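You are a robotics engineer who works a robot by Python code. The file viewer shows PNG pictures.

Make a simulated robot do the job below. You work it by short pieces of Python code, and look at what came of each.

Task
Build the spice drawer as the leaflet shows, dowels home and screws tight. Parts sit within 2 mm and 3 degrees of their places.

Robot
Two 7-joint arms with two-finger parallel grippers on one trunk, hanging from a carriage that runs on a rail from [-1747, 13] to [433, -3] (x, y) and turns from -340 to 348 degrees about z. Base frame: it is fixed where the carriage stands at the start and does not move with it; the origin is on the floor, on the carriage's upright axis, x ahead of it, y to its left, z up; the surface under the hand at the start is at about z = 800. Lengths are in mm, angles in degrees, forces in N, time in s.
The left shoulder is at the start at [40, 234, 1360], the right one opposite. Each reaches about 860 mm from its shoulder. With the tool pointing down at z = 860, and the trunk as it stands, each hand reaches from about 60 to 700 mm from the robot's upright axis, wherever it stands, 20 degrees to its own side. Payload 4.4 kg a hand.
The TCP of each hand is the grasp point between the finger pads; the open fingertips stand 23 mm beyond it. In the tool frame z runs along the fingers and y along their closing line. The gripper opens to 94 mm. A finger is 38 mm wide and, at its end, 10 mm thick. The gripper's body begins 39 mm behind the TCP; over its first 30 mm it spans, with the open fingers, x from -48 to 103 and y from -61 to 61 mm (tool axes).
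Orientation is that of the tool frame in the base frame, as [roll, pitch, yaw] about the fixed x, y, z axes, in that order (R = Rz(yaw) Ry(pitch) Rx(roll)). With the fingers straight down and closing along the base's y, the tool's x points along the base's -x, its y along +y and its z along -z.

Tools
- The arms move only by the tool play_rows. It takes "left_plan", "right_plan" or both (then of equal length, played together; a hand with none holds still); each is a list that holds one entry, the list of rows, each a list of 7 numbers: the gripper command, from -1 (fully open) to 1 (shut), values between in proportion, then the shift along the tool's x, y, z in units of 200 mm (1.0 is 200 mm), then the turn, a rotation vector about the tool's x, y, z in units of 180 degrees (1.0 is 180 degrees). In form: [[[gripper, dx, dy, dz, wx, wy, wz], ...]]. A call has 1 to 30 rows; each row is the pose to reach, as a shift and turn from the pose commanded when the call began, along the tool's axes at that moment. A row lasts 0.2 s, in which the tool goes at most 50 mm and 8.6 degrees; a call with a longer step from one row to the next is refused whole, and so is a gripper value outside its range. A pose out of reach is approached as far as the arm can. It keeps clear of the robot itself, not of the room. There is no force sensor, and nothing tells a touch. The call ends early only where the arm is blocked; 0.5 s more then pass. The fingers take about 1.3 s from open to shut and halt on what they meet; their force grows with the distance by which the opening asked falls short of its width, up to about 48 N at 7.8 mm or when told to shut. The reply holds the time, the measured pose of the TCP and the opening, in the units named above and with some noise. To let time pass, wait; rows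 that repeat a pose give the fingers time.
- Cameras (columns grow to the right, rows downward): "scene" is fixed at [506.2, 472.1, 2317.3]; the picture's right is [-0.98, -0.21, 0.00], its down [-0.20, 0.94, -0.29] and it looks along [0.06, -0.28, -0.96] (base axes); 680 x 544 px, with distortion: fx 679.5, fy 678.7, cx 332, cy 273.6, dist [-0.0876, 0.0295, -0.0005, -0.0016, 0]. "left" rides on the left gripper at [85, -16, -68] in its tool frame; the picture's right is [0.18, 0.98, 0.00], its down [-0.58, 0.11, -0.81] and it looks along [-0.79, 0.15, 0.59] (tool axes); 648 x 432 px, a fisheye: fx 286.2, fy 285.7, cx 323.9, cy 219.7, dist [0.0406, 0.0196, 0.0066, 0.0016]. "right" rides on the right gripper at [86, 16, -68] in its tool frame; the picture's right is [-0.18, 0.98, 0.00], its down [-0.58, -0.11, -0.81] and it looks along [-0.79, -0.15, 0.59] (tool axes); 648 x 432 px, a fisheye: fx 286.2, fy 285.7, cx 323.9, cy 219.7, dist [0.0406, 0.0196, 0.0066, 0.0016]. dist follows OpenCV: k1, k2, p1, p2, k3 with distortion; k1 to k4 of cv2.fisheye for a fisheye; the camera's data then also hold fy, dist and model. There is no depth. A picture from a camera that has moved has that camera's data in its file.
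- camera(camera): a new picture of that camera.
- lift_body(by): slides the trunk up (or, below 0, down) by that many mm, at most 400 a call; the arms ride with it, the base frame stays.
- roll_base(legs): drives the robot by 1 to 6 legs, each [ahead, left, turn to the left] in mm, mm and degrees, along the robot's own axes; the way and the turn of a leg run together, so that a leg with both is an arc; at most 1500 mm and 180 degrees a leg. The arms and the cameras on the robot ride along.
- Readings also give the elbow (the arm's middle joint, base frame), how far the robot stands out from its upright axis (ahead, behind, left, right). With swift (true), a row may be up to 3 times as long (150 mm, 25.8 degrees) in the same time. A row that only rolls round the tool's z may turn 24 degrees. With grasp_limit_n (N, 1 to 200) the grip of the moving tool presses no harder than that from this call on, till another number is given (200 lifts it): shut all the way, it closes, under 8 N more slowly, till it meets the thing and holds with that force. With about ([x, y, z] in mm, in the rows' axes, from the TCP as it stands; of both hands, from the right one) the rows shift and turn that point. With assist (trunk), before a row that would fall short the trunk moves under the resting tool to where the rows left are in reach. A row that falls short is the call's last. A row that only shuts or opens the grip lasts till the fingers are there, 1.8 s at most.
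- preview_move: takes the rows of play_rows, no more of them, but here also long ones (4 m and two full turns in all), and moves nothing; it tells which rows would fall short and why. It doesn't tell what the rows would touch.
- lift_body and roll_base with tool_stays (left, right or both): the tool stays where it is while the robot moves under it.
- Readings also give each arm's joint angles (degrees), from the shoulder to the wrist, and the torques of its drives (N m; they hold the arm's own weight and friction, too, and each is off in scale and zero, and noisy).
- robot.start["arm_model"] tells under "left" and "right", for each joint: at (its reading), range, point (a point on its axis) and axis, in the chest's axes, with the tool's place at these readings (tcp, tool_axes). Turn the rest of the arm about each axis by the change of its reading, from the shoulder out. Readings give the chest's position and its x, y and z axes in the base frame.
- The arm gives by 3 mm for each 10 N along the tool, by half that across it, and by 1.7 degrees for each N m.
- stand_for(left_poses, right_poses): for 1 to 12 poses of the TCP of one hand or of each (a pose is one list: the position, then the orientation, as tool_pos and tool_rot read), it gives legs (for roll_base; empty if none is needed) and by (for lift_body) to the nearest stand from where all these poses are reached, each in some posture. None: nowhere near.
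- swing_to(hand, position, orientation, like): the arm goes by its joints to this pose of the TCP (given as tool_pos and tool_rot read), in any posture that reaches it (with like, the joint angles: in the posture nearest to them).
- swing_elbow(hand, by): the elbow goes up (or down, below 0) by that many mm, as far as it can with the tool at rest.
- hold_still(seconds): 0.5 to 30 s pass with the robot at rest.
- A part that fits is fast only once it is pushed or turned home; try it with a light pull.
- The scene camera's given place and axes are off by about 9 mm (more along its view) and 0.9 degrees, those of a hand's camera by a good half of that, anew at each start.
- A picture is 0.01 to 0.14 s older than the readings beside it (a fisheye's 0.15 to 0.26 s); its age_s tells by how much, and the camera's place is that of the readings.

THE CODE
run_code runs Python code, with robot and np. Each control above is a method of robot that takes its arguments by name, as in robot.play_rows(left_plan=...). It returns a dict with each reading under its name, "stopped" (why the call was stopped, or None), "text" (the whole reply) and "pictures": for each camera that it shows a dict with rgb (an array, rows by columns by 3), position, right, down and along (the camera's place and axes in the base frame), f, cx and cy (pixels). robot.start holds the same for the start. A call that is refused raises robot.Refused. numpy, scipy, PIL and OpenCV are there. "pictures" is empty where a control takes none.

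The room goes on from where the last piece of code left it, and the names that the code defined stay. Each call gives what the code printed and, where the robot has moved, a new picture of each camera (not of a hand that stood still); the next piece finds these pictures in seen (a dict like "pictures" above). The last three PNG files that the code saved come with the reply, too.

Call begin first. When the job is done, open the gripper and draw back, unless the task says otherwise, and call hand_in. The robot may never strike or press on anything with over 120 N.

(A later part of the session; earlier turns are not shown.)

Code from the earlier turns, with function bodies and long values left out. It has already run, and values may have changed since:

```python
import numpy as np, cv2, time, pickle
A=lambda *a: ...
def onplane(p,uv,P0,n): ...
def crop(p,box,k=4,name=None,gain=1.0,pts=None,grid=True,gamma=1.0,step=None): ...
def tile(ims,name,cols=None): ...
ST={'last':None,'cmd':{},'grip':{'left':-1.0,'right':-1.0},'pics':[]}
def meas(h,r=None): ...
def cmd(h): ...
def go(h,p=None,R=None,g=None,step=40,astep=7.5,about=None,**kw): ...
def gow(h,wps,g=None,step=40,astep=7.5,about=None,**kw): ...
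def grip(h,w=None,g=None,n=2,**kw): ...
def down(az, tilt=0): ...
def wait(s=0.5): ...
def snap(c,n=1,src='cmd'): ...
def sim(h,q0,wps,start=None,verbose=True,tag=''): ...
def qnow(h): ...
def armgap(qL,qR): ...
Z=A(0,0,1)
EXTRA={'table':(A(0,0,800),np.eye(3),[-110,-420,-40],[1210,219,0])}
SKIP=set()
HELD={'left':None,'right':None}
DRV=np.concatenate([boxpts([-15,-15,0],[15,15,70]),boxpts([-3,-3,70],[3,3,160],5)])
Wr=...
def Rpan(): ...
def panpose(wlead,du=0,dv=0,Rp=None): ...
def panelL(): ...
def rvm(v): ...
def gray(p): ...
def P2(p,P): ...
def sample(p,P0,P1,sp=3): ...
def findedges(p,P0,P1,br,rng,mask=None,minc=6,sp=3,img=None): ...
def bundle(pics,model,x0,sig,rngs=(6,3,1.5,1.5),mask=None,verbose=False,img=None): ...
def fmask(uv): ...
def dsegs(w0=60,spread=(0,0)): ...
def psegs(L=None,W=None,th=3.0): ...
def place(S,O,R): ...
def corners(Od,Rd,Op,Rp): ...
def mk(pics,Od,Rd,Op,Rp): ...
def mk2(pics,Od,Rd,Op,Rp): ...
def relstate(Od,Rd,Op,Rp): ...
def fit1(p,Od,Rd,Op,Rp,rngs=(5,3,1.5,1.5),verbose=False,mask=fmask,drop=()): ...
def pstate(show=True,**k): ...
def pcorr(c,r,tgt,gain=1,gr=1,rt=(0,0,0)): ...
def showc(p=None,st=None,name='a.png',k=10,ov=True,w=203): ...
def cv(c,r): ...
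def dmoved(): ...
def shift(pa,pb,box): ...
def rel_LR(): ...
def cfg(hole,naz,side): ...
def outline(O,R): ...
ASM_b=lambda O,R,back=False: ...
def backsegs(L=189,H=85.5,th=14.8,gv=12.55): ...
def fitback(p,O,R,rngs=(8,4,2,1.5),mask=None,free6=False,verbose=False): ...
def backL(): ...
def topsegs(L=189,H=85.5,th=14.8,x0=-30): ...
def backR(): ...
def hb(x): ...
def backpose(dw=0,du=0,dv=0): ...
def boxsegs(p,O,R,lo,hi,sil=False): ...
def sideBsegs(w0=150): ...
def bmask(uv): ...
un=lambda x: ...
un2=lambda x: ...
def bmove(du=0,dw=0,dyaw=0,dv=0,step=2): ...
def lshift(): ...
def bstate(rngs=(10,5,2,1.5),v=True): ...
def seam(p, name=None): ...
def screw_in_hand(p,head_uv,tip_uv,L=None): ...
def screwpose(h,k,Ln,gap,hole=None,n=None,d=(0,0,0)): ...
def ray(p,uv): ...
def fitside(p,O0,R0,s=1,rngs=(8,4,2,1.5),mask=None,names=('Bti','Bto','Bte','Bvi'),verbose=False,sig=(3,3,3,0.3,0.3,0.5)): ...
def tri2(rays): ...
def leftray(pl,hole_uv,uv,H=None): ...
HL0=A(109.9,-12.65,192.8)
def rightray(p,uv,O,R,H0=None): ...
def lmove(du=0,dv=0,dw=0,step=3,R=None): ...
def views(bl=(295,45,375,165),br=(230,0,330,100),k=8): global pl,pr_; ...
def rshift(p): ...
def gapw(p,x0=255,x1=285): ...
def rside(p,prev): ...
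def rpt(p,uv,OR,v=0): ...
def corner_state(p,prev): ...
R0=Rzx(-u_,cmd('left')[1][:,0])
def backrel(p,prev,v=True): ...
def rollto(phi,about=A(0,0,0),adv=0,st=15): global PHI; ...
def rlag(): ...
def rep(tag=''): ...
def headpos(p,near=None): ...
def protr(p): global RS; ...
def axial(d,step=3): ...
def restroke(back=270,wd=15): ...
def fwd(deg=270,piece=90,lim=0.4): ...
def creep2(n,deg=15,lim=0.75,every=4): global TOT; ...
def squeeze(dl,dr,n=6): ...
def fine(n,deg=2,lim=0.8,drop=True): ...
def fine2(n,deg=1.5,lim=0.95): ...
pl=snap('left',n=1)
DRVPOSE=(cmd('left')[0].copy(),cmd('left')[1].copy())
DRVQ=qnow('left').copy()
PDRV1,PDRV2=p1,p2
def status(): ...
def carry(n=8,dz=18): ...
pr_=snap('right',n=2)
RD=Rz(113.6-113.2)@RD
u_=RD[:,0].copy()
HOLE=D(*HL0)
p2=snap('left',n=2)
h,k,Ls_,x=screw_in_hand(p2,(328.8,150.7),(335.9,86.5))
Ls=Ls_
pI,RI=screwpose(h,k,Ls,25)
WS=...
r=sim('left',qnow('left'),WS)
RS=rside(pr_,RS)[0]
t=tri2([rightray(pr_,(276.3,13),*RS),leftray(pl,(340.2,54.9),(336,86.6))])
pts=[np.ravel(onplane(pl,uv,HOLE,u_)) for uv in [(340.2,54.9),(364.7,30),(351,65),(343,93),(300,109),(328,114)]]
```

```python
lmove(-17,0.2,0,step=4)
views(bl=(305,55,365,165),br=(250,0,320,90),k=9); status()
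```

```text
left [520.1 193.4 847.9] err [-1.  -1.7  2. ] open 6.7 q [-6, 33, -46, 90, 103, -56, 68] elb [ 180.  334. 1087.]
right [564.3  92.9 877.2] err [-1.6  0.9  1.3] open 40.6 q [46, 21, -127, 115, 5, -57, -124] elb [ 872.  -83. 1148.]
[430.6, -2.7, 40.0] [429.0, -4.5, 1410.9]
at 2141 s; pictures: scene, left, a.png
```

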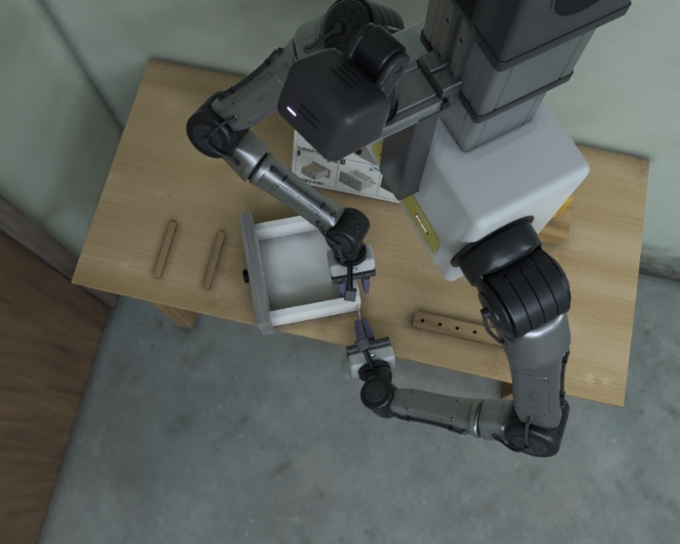

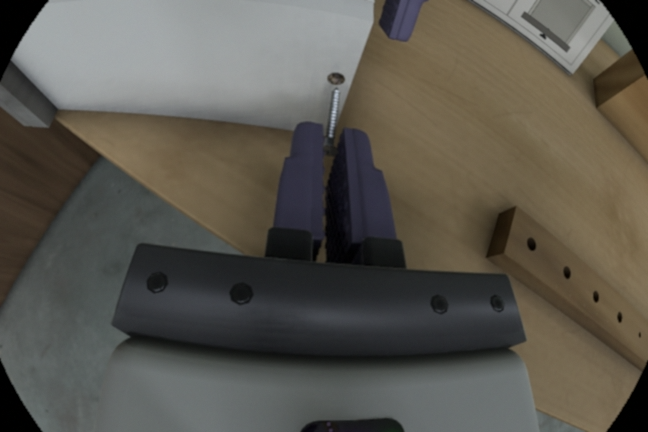

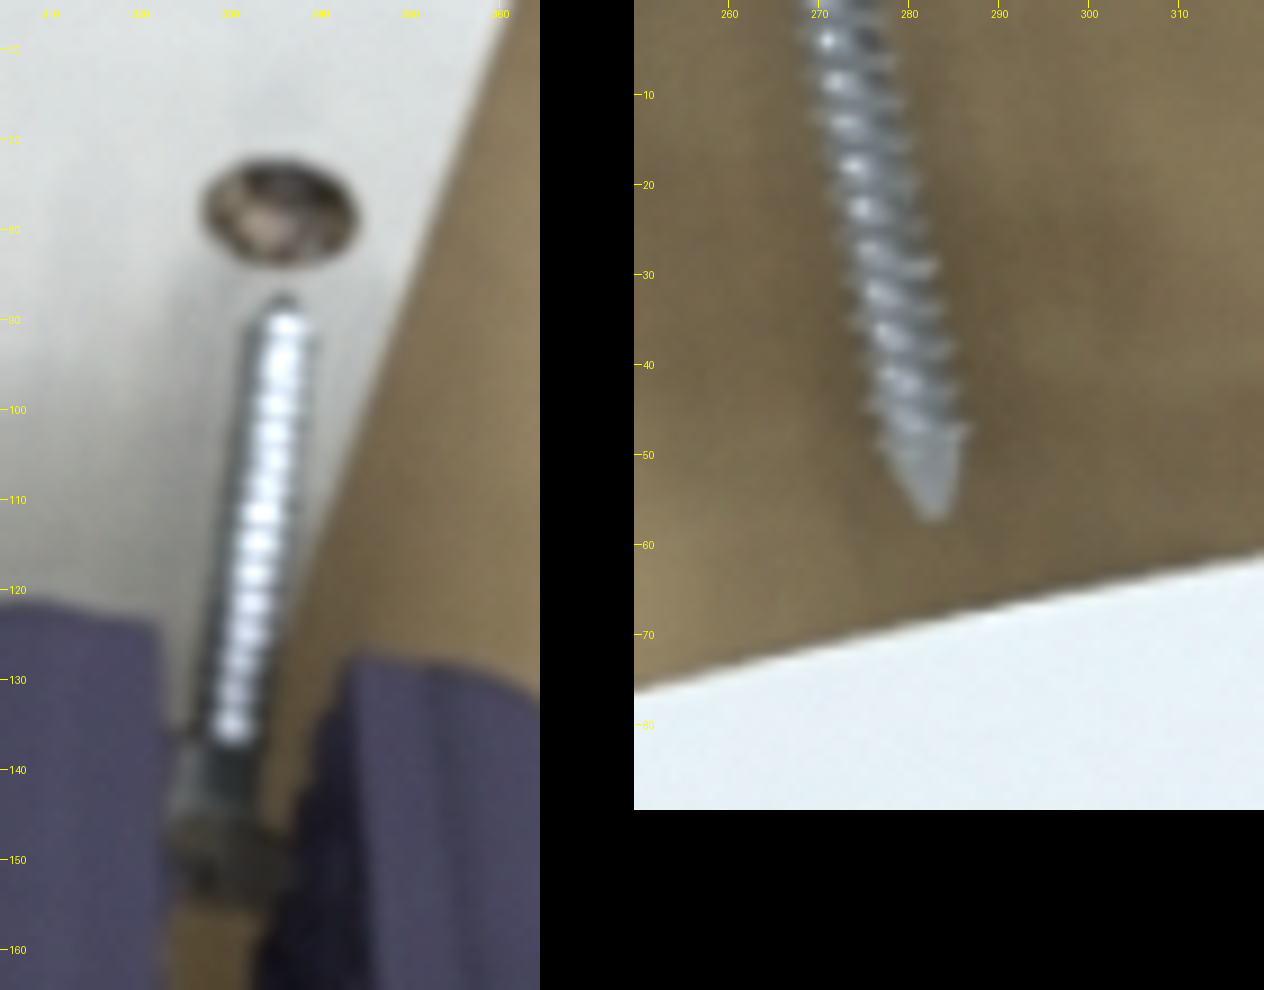

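```python
RS=rside(pr_,RS)[0]
t=tri2([rightray(pr_,(283,57.6),*RS),leftray(pl,(335.6,78.3),(336,86.6))]); print(t)
for uv in [(283,57.6),(280.5,42),(273.5,3)]: print(np.round(rpt(pr_,uv,RS,v=t[0][1]),2))
```

```text
(array([5.54, 0.28, 0.79]), [0.2, 0.2])
[5.53 0.28 0.99]
[11.42  0.28  0.74]
[26.24  0.28  0.41]
at 2141 s; pictures: none, as the robot has not moved
```

```python
lmove(-3,-0.2,-0.6,step=3)
lmove(-6,0,0,step=2); p1=snap('left',n=1); q1=snap('right',n=1)
lmove(-5,0,0,step=2); p2=snap('left',n=1); q2=snap('right',n=1)
print(shift(pl,p1,(322,112,340,156)),shift(pl,p2,(322,118,340,156)),shift(pr_,q2,(230,90,320,150)))
tile([crop(p1,(305,65,365,165),k=6,gain=1.4),crop(p2,(305,65,365,165),k=6,gain=1.4),crop(q1,(250,0,320,100),k=6,gain=1.4),crop(q2,(250,0,320,100),k=6,gain=1.4)],'a.png'); status()
```

```text
(np.float64(-0.01), np.float64(-0.03), 0.97) (np.float64(0.37), np.float64(0.34), 0.95) (np.float64(0.12), np.float64(-0.04), 1.0)
left [526.3 180.8 847.7] err [-0.6 -1.9  1.9] open 6.7 q [-6, 32, -47, 90, 102, -55, 69] elb [ 184.  330. 1080.]
right [564.3  92.9 877.2] err [-1.6  0.8  1.3] open 40.6 q [46, 21, -127, 115, 5, -57, -124] elb [ 872.  -83. 1148.]
[430.6, -2.7, 40.0] [428.9, -4.5, 1410.9]
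at 2145 s; pictures: scene, left, a.png
```

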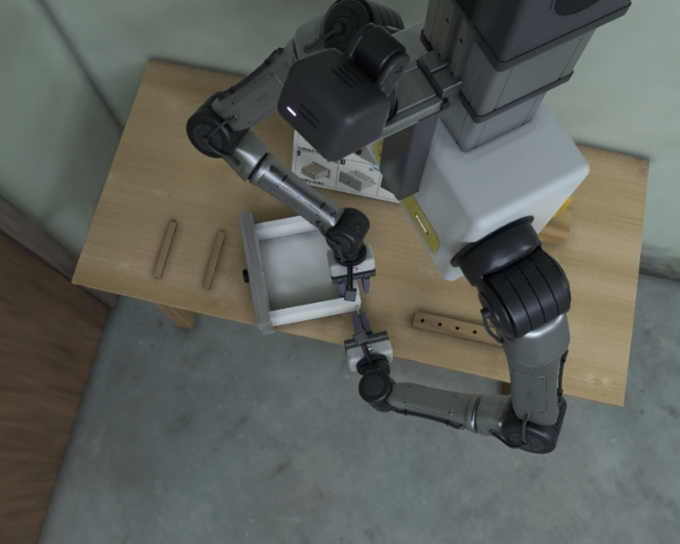

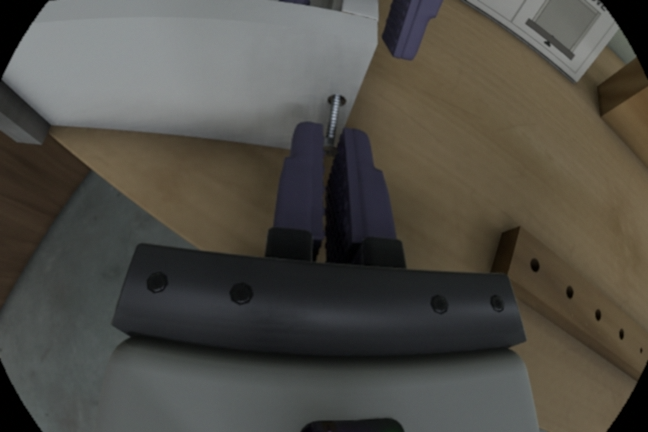

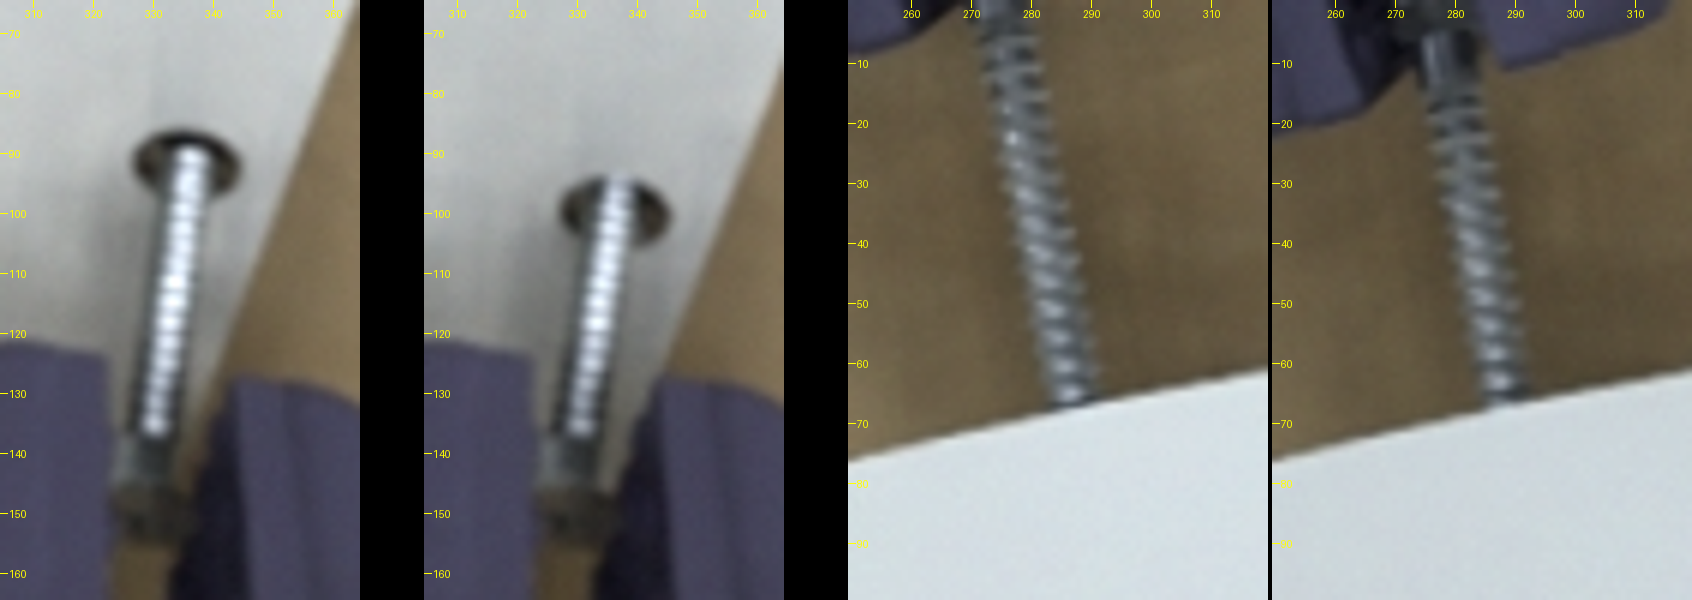

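```python
for uv in [(287.8,64),(280,18),(279,8)]: print(np.round(rpt(q2,uv,RS),2))
w_=rpt(q2,(279,8),RS)[2]
lmove(-3,0,-0.7*w_,step=2)
ims=[];imr=[]; dep=11.5
for st in (3,2,1.5,1.5,1.5):
    lmove(-st,0,0,step=1.5); dep+=st
    p=snap('left',n=1); q=snap('right',n=1)
    s1=shift(p2,p,(320,132,340,157)); s2=shift(pr_,q,(230,90,320,150))
    print(dep,np.round(s1,2),np.round(s2,2))
    ims.append(crop(p,(310,90,360,165),k=6,gain=1.4)); imr.append(crop(q,(260,0,310,75),k=6,gain=1.4))
    if s1[1]>1.2 or s2[1]>1.0: break
tile(ims+imr,'a.png',cols=len(ims)); status()
```

```text
[ 2.82  0.   -0.23]
[20.25  0.   -0.77]
[23.99  0.   -1.13]
14.5 [ 0.03 -0.11  0.97] [-0.08  0.31  0.99]
16.5 [ 0.05 -0.14  0.95] [-0.72  0.61  0.98]
18.0 [ 0.05 -0.21  0.95] [0.04 0.44 0.99]
19.5 [ 0.1  -0.06  0.93] [-0.17  1.76  0.99]
left [529.9 170.5 847.7] err [-0.4 -0.4  1.5] open 6.7 q [-6, 31, -48, 90, 101, -54, 70] elb [ 185.  324. 1080.]
right [564.3  92.9 877.2] err [-1.6  1.2  1.4] open 40.6 q [46, 21, -127, 115, 5, -57, -124] elb [ 872.  -83. 1148.]
[430.6, -2.7, 40.0] [428.9, -4.2, 1410.9]
at 2151 s; pictures: scene, left, a.png
```

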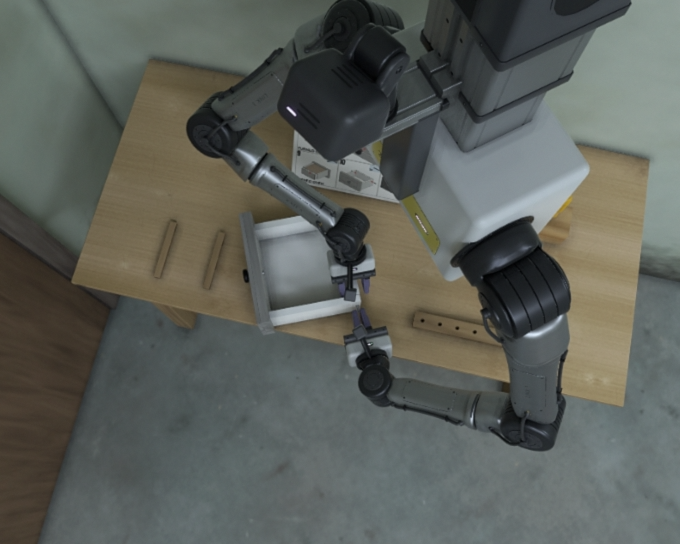

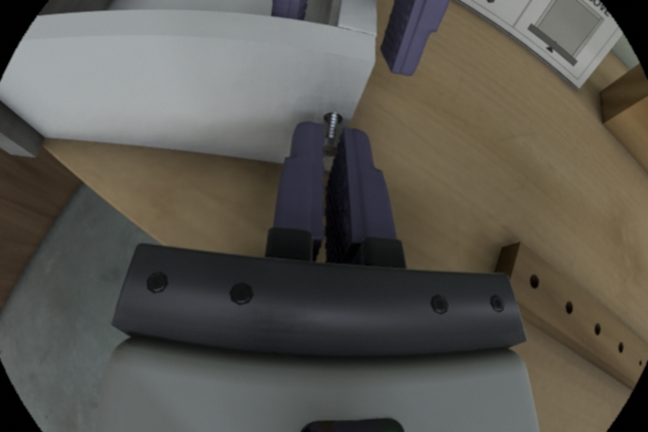

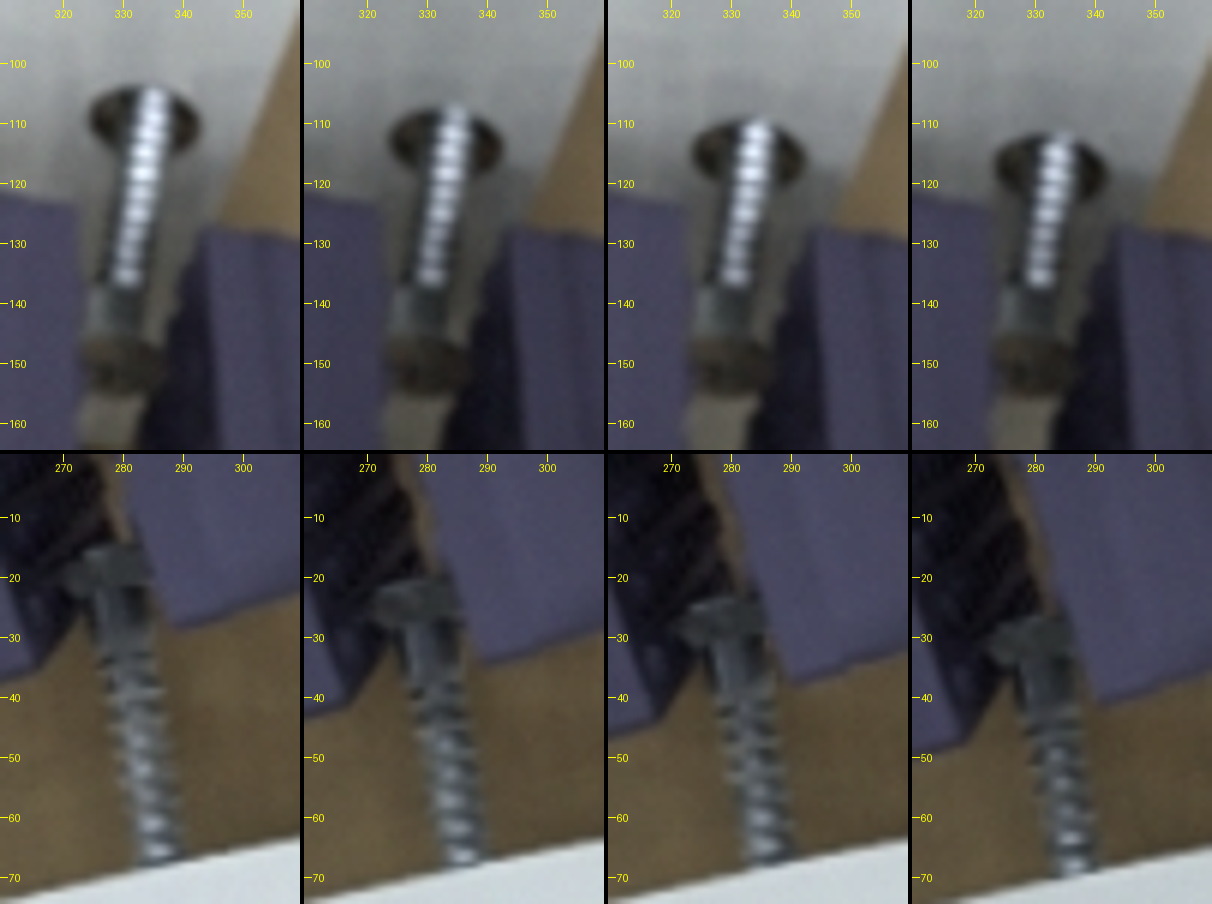

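```python
q=snap('right',n=2)
RS,y,loc,yw=backrel(q,RS)
print(np.round(rpt(q,(279.3,27.3),RS),2), headpos(q))
crop(q,(230,0,330,160),k=7,gain=1.2,name='a.png')
```

```text
back du,dw,yaw [-0.08  0.86 -0.53] | tcp uvw [ 64.4  14.4 192.6] tool yaw -0.33 | side moved [-0.5 -0.1  0.1] 0.06 0.19
[17.42  0.   -0.02] ((np.float64(286.9964258437976), np.float64(52.380547392368314)), 0.5563730597496033)
at 2151 s; pictures: a.png
```

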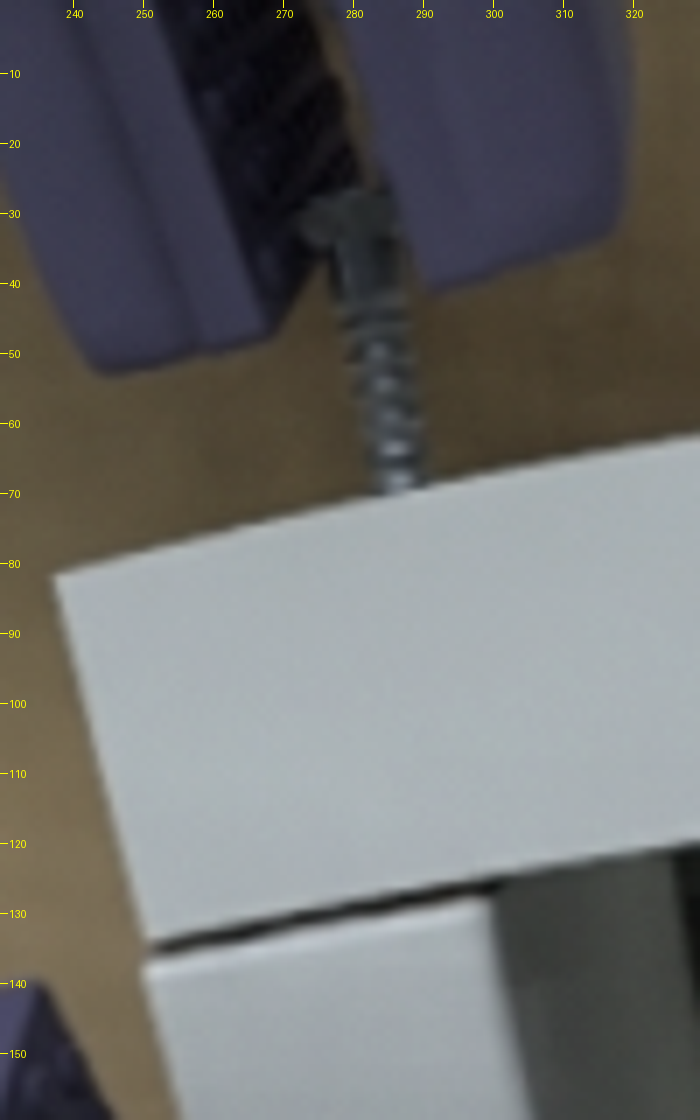

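```python
q0=q
lmove(-1.5,0,0,step=1.5)
q=snap('right',n=2); RS,y,loc,yw=backrel(q,RS)
print('drawer',np.round(shift(q0,q,(230,90,320,150)),2),'head',np.round(shift(q0,q,(270,22,290,45)),2))
p=snap('left',n=1); print(np.round(shift(p2,p,(320,132,340,157)),2))
tile([crop(q,(230,0,330,160),k=6,gain=1.2),crop(p,(300,80,370,165),k=8,gain=1.4)],'a.png')
```

```text
back du,dw,yaw [-0.09  0.83 -0.58] | tcp uvw [ 65.3  14.5 192.4] tool yaw -0.50 | side moved [-0.9 -0.   0.3] 0.07 0.19
drawer [0.16 3.39 0.99] head [-0.11  2.77  0.98]
[ 0.09 -0.05  0.92]
at 2152 s; pictures: scene, a.png
```

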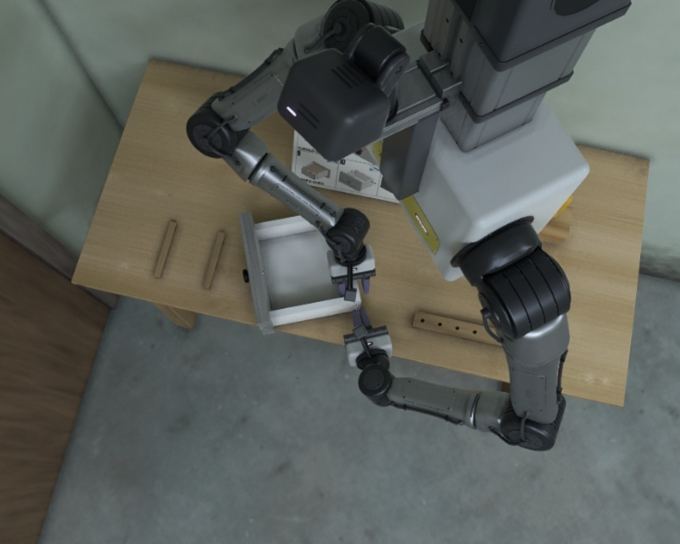

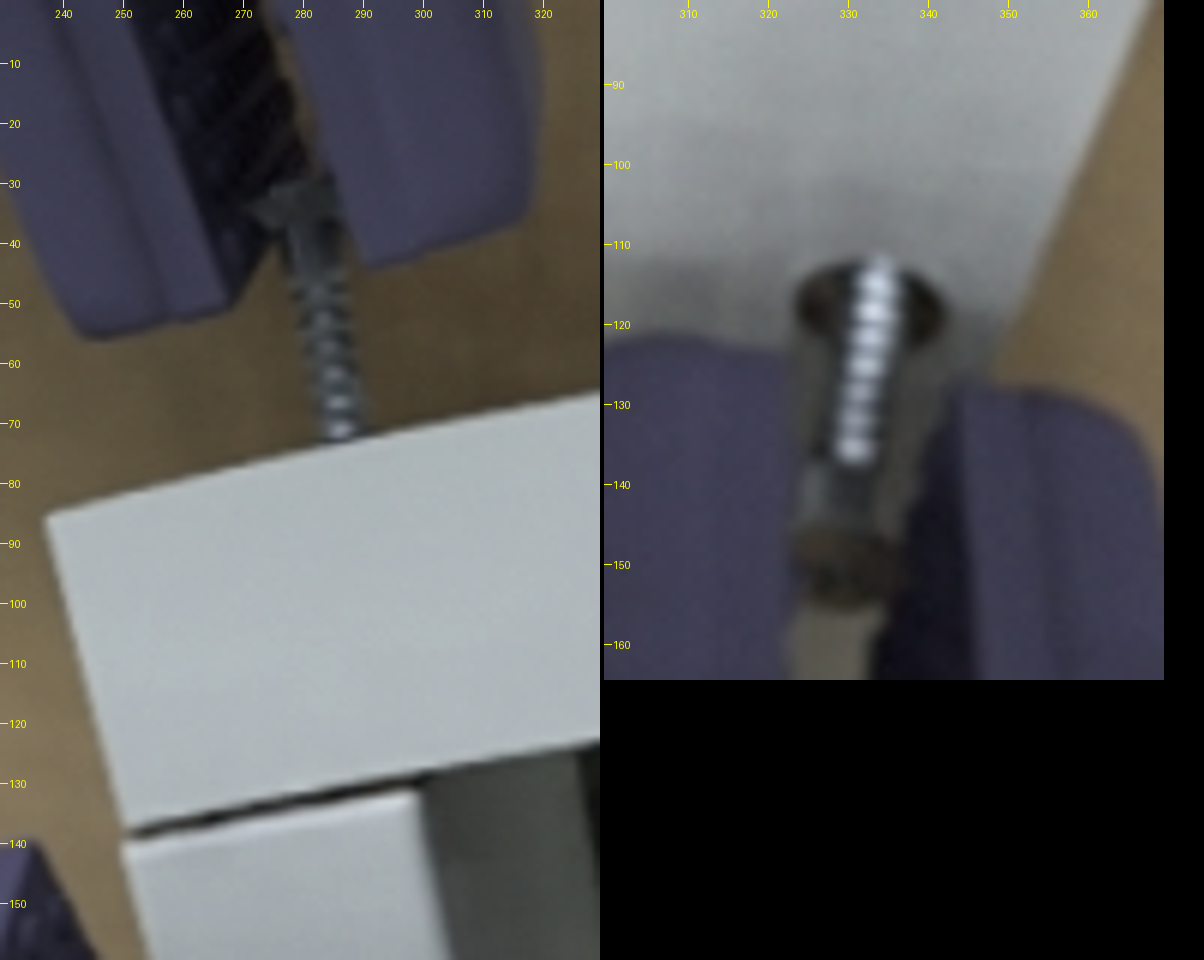

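```python
lmove(0.5,0,0,step=1)
grip('left',g=1,grasp_limit_n=5); wait(0.8)
grip('left',w=16); wait(0.5)
HELD['left']=None
p=snap('left',n=1); q1=snap('right',n=1)
lmove(14,0,0,step=3); lmove(40,0,0,step=12)
q=snap('right',n=2); p3=snap('left',n=2); RS,y,loc,yw=backrel(q,RS)
uv,sc=headpos(q); print(uv,sc,np.round(rpt(q,uv,RS),2))
tile([crop(q1,(250,10,320,100),k=6,gain=1.3),crop(q,(250,10,320,100),k=6,gain=1.3),crop(p,(300,80,370,165),k=6,gain=1.4),crop(p3,(300,10,380,100),k=6,gain=1.2)],'a.png')
```

```text
left phi 0 q7 70 tq7 0.27 lag -0.13 Lerr [0.3 1.5 0.3] Rerr [1.8 1.3 1.1]
left phi 0 q7 70 tq7 0.21 lag -0.13 Lerr [-1.1  1.5  0.6] Rerr [1.4 1.3 1.2]
back du,dw,yaw [-0.18  0.86 -0.52] | tcp uvw [ 64.8  14.4 192.4] tool yaw -0.50 | side moved [ 0.4  0.  -0. ] 0.07 0.22
(np.float64(282.11054258048534), np.float64(30.238892822712657)) 0.7127129435539246 [16.57  0.   -1.16]
at 2159 s; pictures: scene, left, a.png
```

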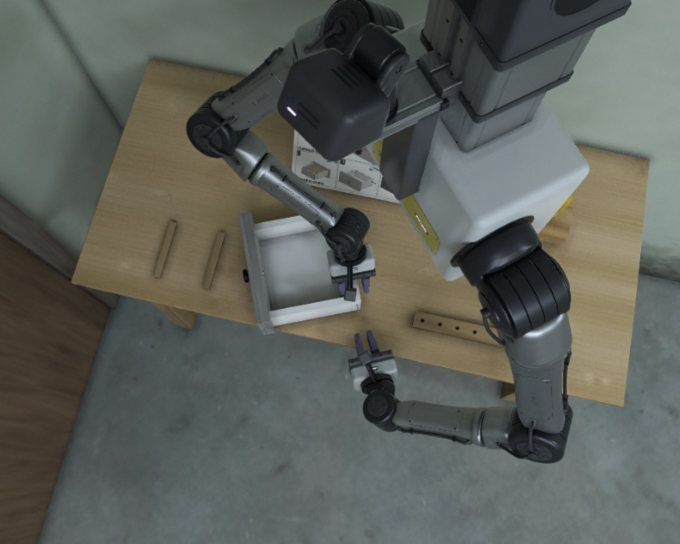

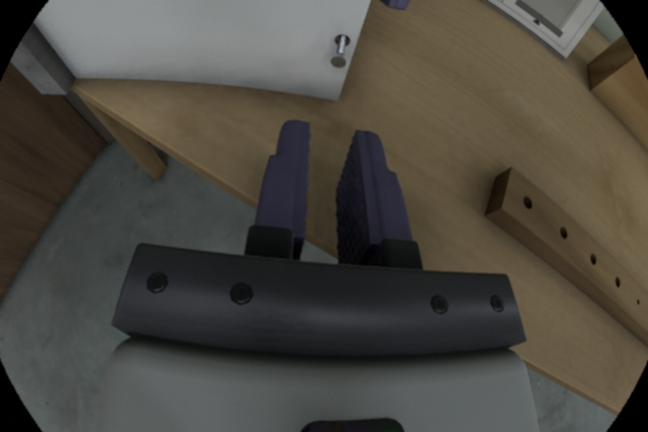

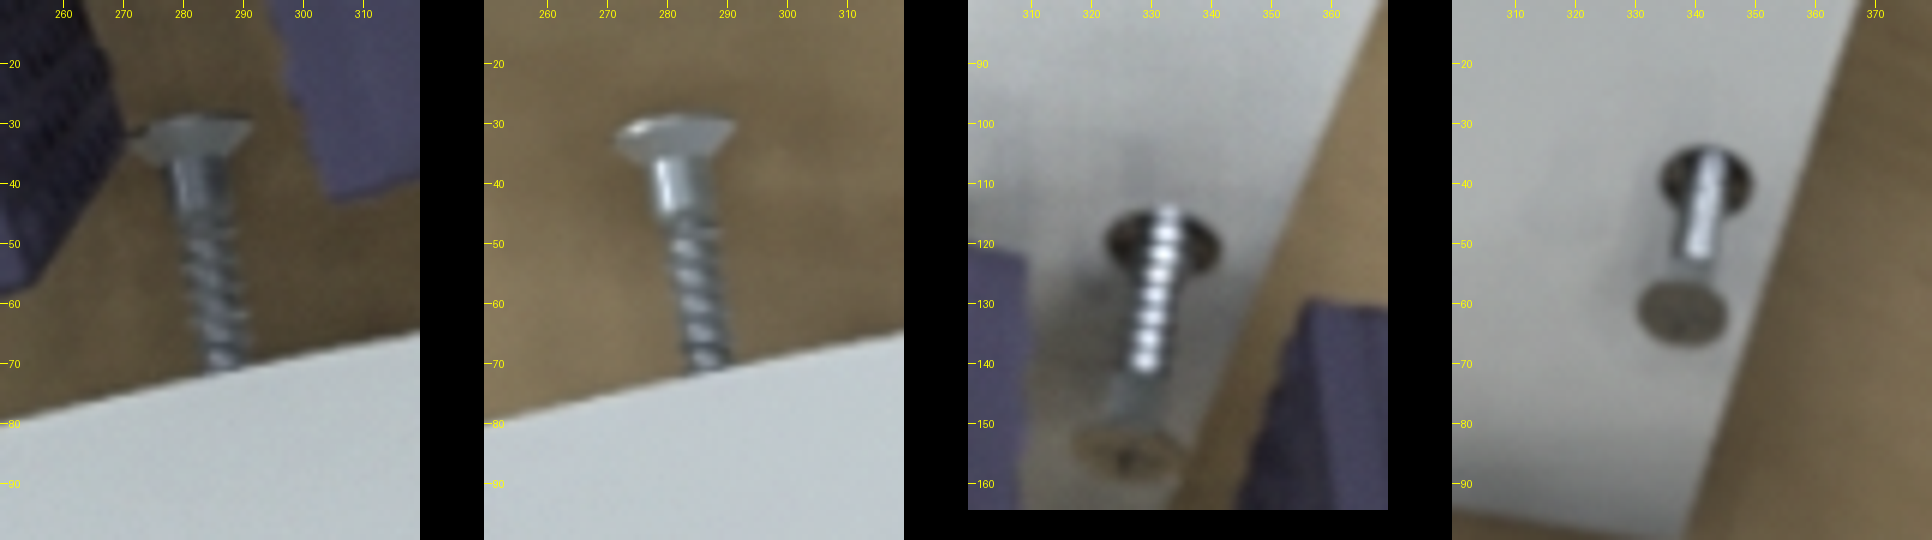

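```python
HD=tri2([rightray(q,(281.4,30.6),*RS),leftray(p3,(341.7,40),(337.7,61.7))]); print(HD)
O,R=RS; hA=O+R@HL0; print(hA,np.degrees(np.arctan2(R[1,0],R[0,0])))
pL,RL_=cmd('left')
WB=[(pL+u_*50+Z*20,RL_),(A(470,350,930),down(255,-35)),(A(420,400,945),down(200,5)),(A(330,380,935),down(180,15)),(A(190,260,930),down(175,20)),(A(130,120,960),down(155,20)),(A(215,-45,1020),down(108,10)),(A(244.2,-157.9,1030),DRVPOSE[1])]
r=sim('left',qnow('left'),WB); print(np.round(DRVQ))
```

```text
(array([16.68, -1.03, -0.68]), [0.02, 0.02])
[545.62 133.89 850.17] 113.993260022837
 left [489. 265. 868.] q [-7, 40, -41, 90, 110, -62, 65] elb [ 156.  366. 1110.] clr 85 body/table e 0 mg 53
 left [470. 350. 930.] q [13, 52, -53, 109, 77, -82, 76] elb [ 186.  461. 1170.] clr 113 body/table e 0 mg 33
 left [420. 400. 945.] q [9, 68, -62, 126, 34, -65, 43] elb [ 125.  484. 1247.] clr 207 body/table e 0 mg 18
 left [330. 380. 935.] q [-3, 81, -68, 128, 13, -38, 39] elb [  80.  485. 1321.] clr 196 body/table e 0 mg 16
 left [190. 260. 930.] q [-29, 81, -75, 126, -49, -38, 79] elb [  47.  458. 1331.] clr 148 cam/table e 0 mg 15
 left [130. 120. 960.] q [-39, 72, -85, 125, -61, -48, 59] elb [  17.  407. 1296.] clr 154 cam/table e 0 mg 17
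 left [ 215.  -45. 1020.] q [-36, 41, -98, 134, -38, -87, -19] elb [  27.  255. 1168.] clr 187 body/drivers e 0 mg 10
 left [ 244. -158. 1030.] q [-43, 19, -99, 116, -47, -102, -23] elb [  58.  107. 1148.] clr 116 body/leaflet e 0 mg 13
[-39.  18. -96. 107. -41. -93. -19.]
at 2159 s; pictures: none, as the robot has not moved
```

```python
gow('left',WB[:2],quiet=True)
grip('left',w=52,grasp_limit_n=200)
gow('left',WB[2:],quiet=True); wait(0.5); status()
p2=snap('left',n=2)
print(shift(PDRV2,p2,(290,40,370,160)))
tile([crop(PDRV2,(250,10,410,180),k=5,gain=1.4),crop(p2,(250,10,410,180),k=5,gain=1.4)],'a.png')
```

```text
left phi 0 q7 76 tq7 0.23 lag -0.16 Lerr [0.3 1.9 1.1] Rerr [1.5 1.3 1.1]
left [ 244.2 -157.9 1030. ] err [0.7 1.  5. ] open 52.4 q [-44, 19, -99, 117, -47, -102, -24] elb [  56.  103. 1149.]
right [564.3  92.9 877.2] err [-1.6  1.   1.3] open 40.6 q [46, 21, -127, 115, 5, -57, -124] elb [ 874.  -87. 1149.]
[430.6, -2.7, 40.0] [428.9, -4.4, 1410.2]
(np.float64(-0.79), np.float64(-1.67), 0.99)
at 2171 s; pictures: scene, left, a.png
```

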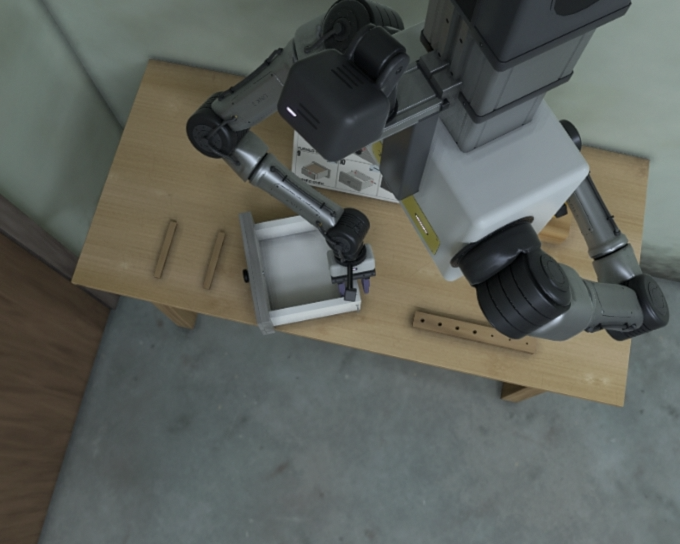

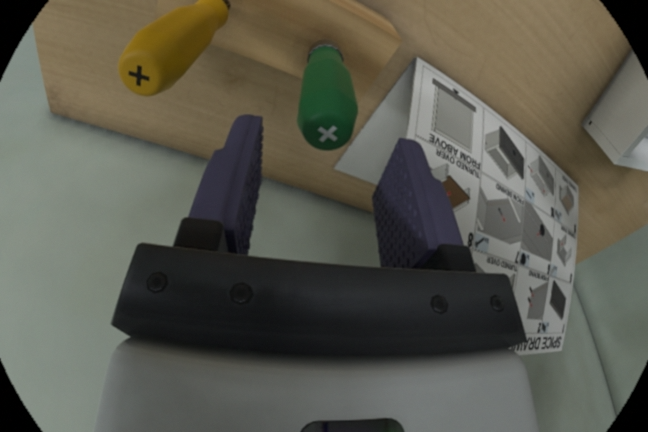

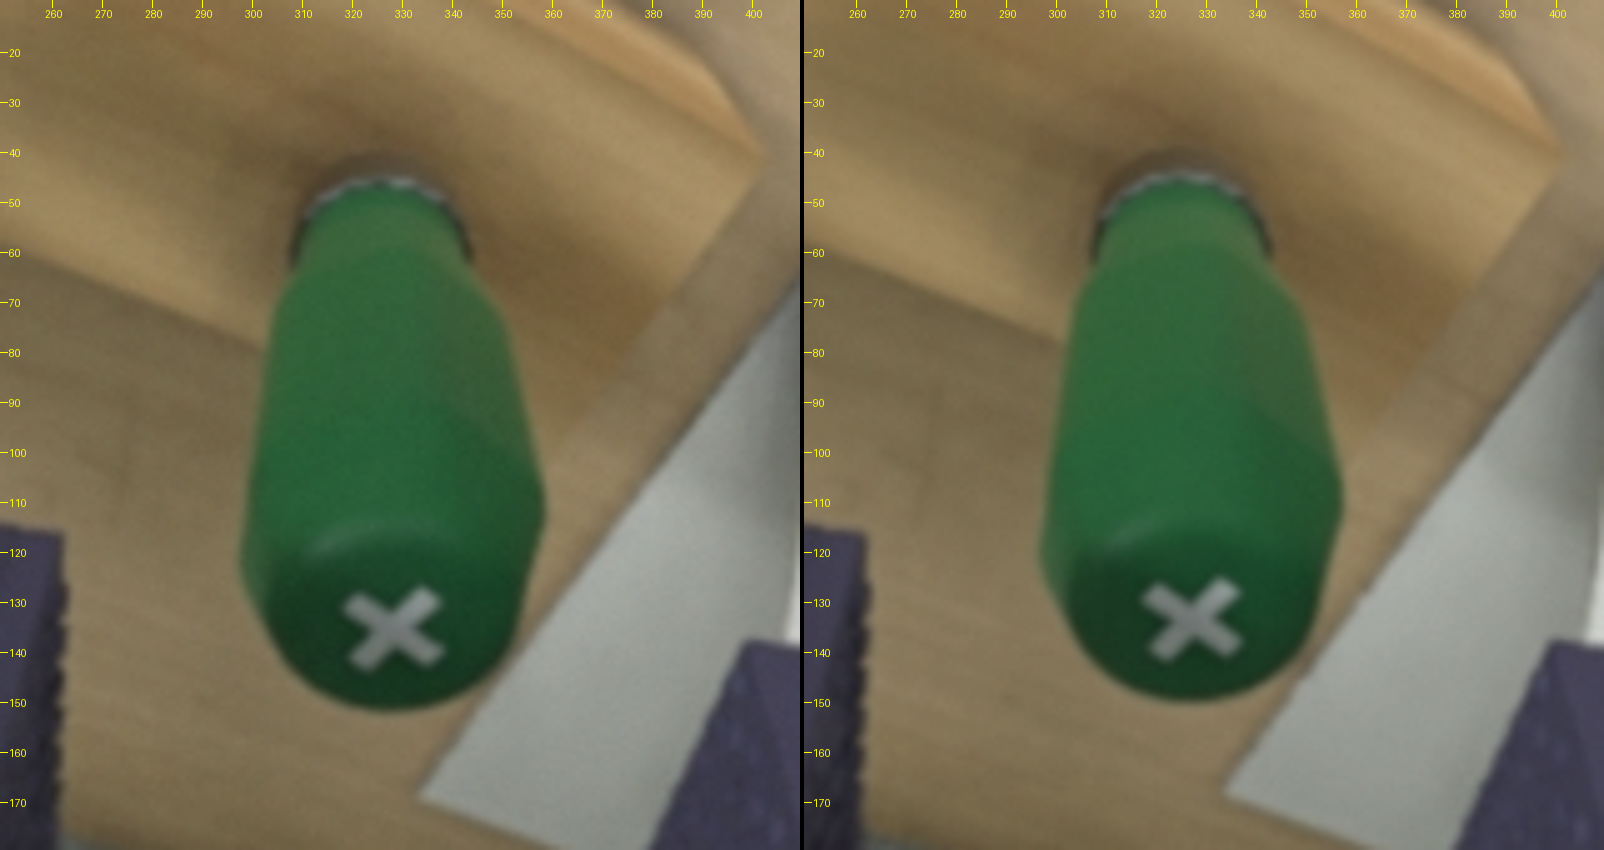

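```python
EXTRA.pop('green')
go('left',DRVPOSE[0]+Z*20,DRVPOSE[1],near=True,step=12,contact=True,quiet=True)
go('left',DRVPOSE[0],DRVPOSE[1],near=True,step=6,contact=True,quiet=True); wait(0.5); status()
p1=snap('left',n=2)
print(shift(PDRV1,p1,(295,80,355,130)),shift(PDRV1,p1,(275,150,385,250)))
tile([crop(PDRV1,(270,70,390,270),k=5,gain=1.5),crop(p1,(270,70,390,270),k=5,gain=1.5),crop(seen['left'],(270,70,390,270),k=5,gain=1.5)][:2],'a.png')
```

```text
left [ 244.2 -157.9  954. ] err [-0.6 -0.6  3.2] open 52.4 q [-39, 19, -95, 107, -41, -92, -19] elb [  74.  119. 1130.]
right [564.3  92.9 877.2] err [-1.6  0.9  1.3] open 40.6 q [46, 21, -127, 115, 5, -57, -124] elb [ 872.  -84. 1151.]
[430.6, -2.7, 40.0] [429.0, -4.5, 1410.6]
(np.float64(0.15), np.float64(-0.07), 0.98) (np.float64(0.24), np.float64(0.25), 1.0)
at 2174 s; pictures: scene, left, a.png
```

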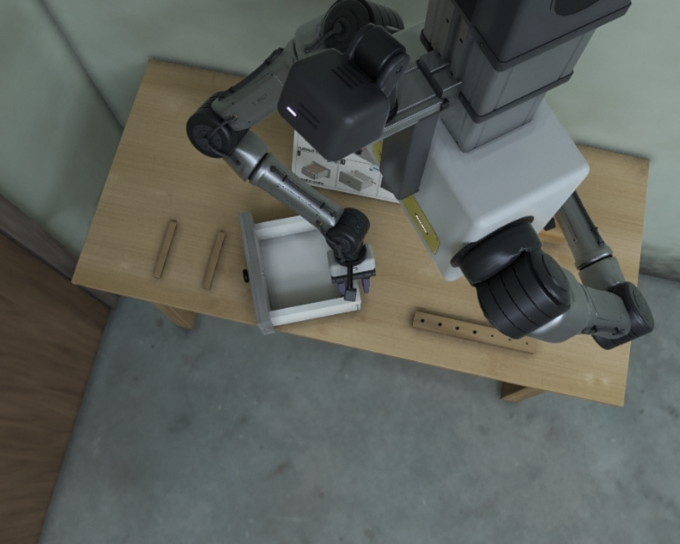

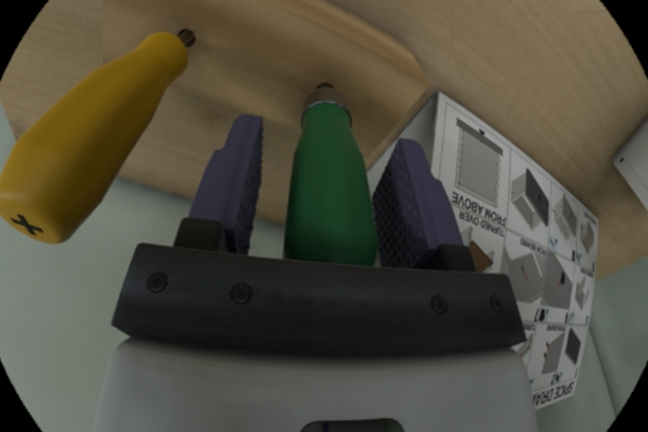

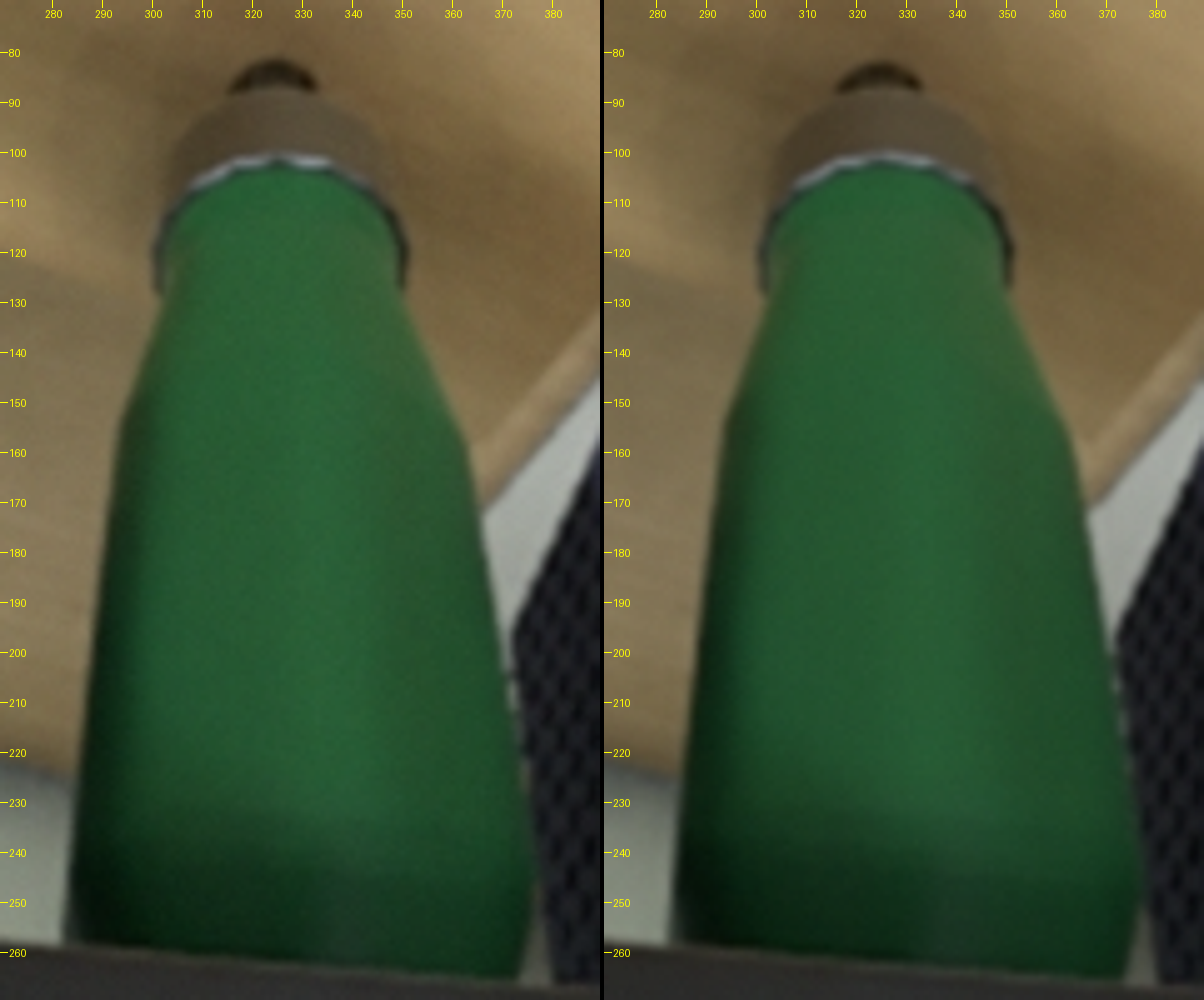

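```python
grip('left',g=1,grasp_limit_n=8); wait(0.5); print(ST['last']['left_opening'])
grip('left',g=1,grasp_limit_n=200); wait(0.5); print(ST['last']['left_opening'])
go('left',DRVPOSE[0]+Z*20,DRVPOSE[1],near=True,step=5,contact=True,quiet=True)
go('left',DRVPOSE[0]+Z*91,DRVPOSE[1],near=True,step=12,contact=True,quiet=True); wait(0.5); status()
HELD['left']=DRV
pl=snap('left',n=2); crop(pl,(290,15,360,130),k=8,name='a.png',gain=1.5)
r=sim('left',qnow('left'),[Wr[4],Wr[3],Wr[2],Wr[1],(A(430,380,965),Wr[0][1])])
```

```text
left phi 0 q7 -19 tq7 0.24 lag 0.10 Lerr [-0.3  3.2  0.9] Rerr [1.4 1.3 1.2]
27.2
left phi 0 q7 -19 tq7 0.19 lag 0.10 Lerr [-0.3  3.2  0.9] Rerr [1.4 1.3 1.2]
27.0
left [ 244.2 -157.9 1045. ] err [ 0. -0.  3.] open 27.0 q [-45, 18, -100, 118, -49, -103, -25] elb [  52.  104. 1156.]
right [564.3  92.9 877.2] err [-1.5  0.9  1.3] open 40.6 q [46, 21, -127, 115, 5, -57, -124] elb [ 872.  -84. 1151.]
[430.6, -2.7, 40.0] [429.0, -4.4, 1410.6]
 left [ 230.  -70. 1050.] q [-41, 33, -98, 134, -45, -97, -22] elb [  24.  197. 1165.] clr 166 body/leaflet e 0 mg 10
 left [215.  80. 995.] q [-10, 73, -101, 133, -11, -13, -14] elb [  61.  449. 1275.] clr 147 cam/table e 0 mg 3
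 left [330. 240. 975.] q [60, 68, -146, 120, -3, 25, 8] elb [ 181.  540. 1311.] clr 128 cam/table e 0 mg 1
 left [500. 340. 975.] q [69, 53, -138, 99, 7, 48, 23] elb [ 294.  560. 1300.] clr 156 cam/table e 0 mg 2
 left [430. 380. 965.] q [67, 54, -146, 89, 12, 69, 57] elb [ 282.  557. 1295.] clr 205 cam/table e 0 mg 1
at 2182 s; pictures: scene, left, a.png
```

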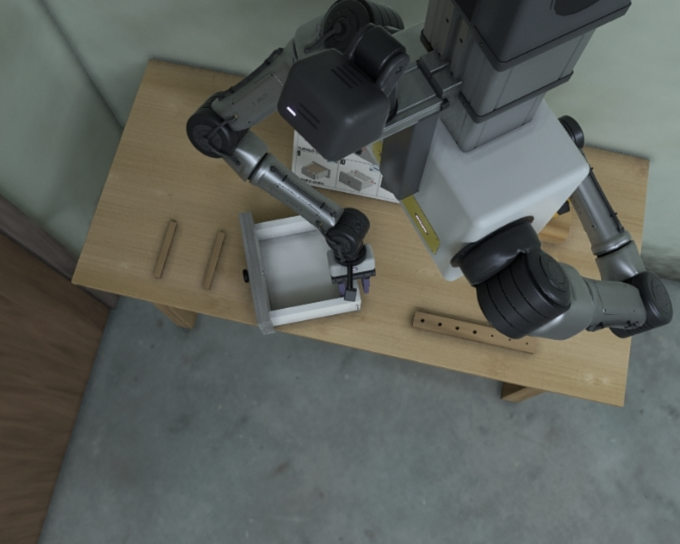

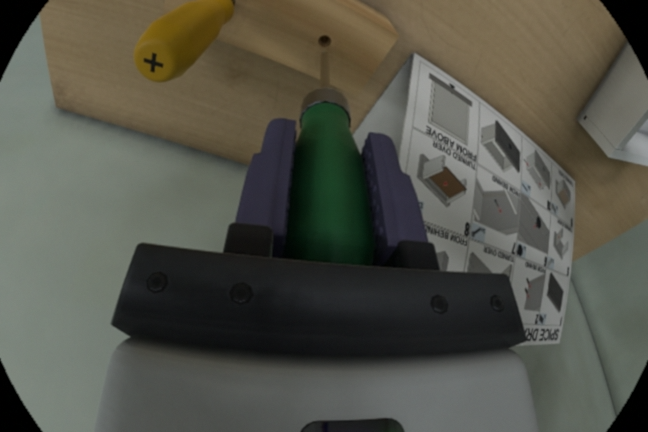

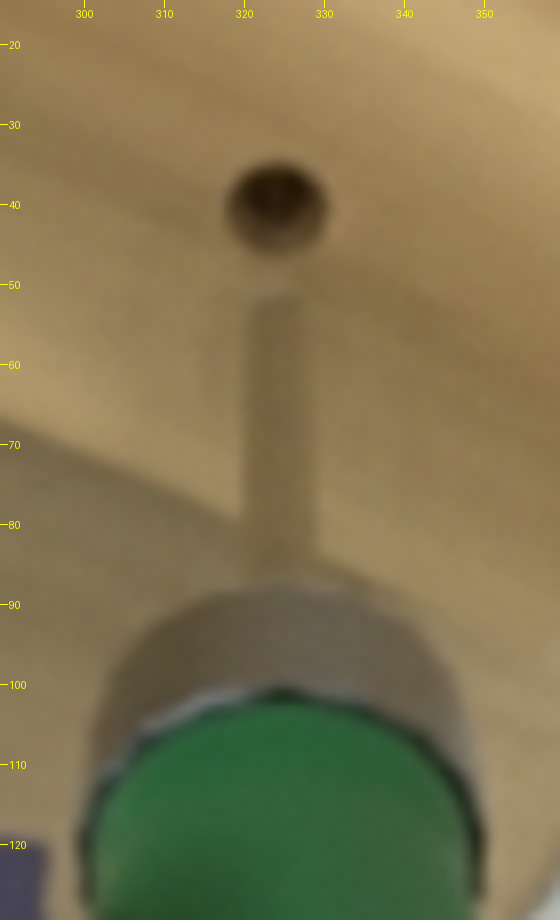

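```python
W1=(A(420,350,975),Wr[1][1]); W0=(A(440,385,965),Wr[0][1])
for w in (Wr[4],Wr[3],Wr[2],W1,W0):
    r=go('left',*w,quiet=True); print(np.round(qnow('left')),np.round(ST['last']['left_elbow']),np.round(meas('left')[0]-cmd('left')[0],1),np.round(cmd('left')[0]),ST['last']['stopped'])
    if np.linalg.norm(cmd('left')[0]-w[0])>1: break
print(np.round(R0,3))
```

```text
[-41.  33. -99. 134. -45. -98. -22.] [  26.  197. 1163.] [-0.7 -1.2  2.1] [ 230.  -70. 1050.] None
[ -11.   73. -100.  133.  -10.  -13.  -15.] [  60.  450. 1278.] [-1.2 -0.2  3.2] [215.  80. 995.] None
[  58.   70. -144.  120.   -8.   24.   12.] [ 174.  536. 1312.] [-1.4 -0.4  2.2] [330. 240. 975.] None
[  56.   66. -124.  102.  -11.   52.   29.] [ 201.  547. 1303.] [-0.5  0.   2.2] [420. 350. 975.] None
[  54.   60. -123.   88.   -3.   68.   70.] [ 232.  544. 1276.] [-0.4  0.2  1.9] [440. 385. 965.] None
[[-0.65  0.65  0.4 ]
 [-0.28  0.28 -0.92]
 [-0.7  -0.71 -0.  ]]
at 2189 s; pictures: scene, left
```

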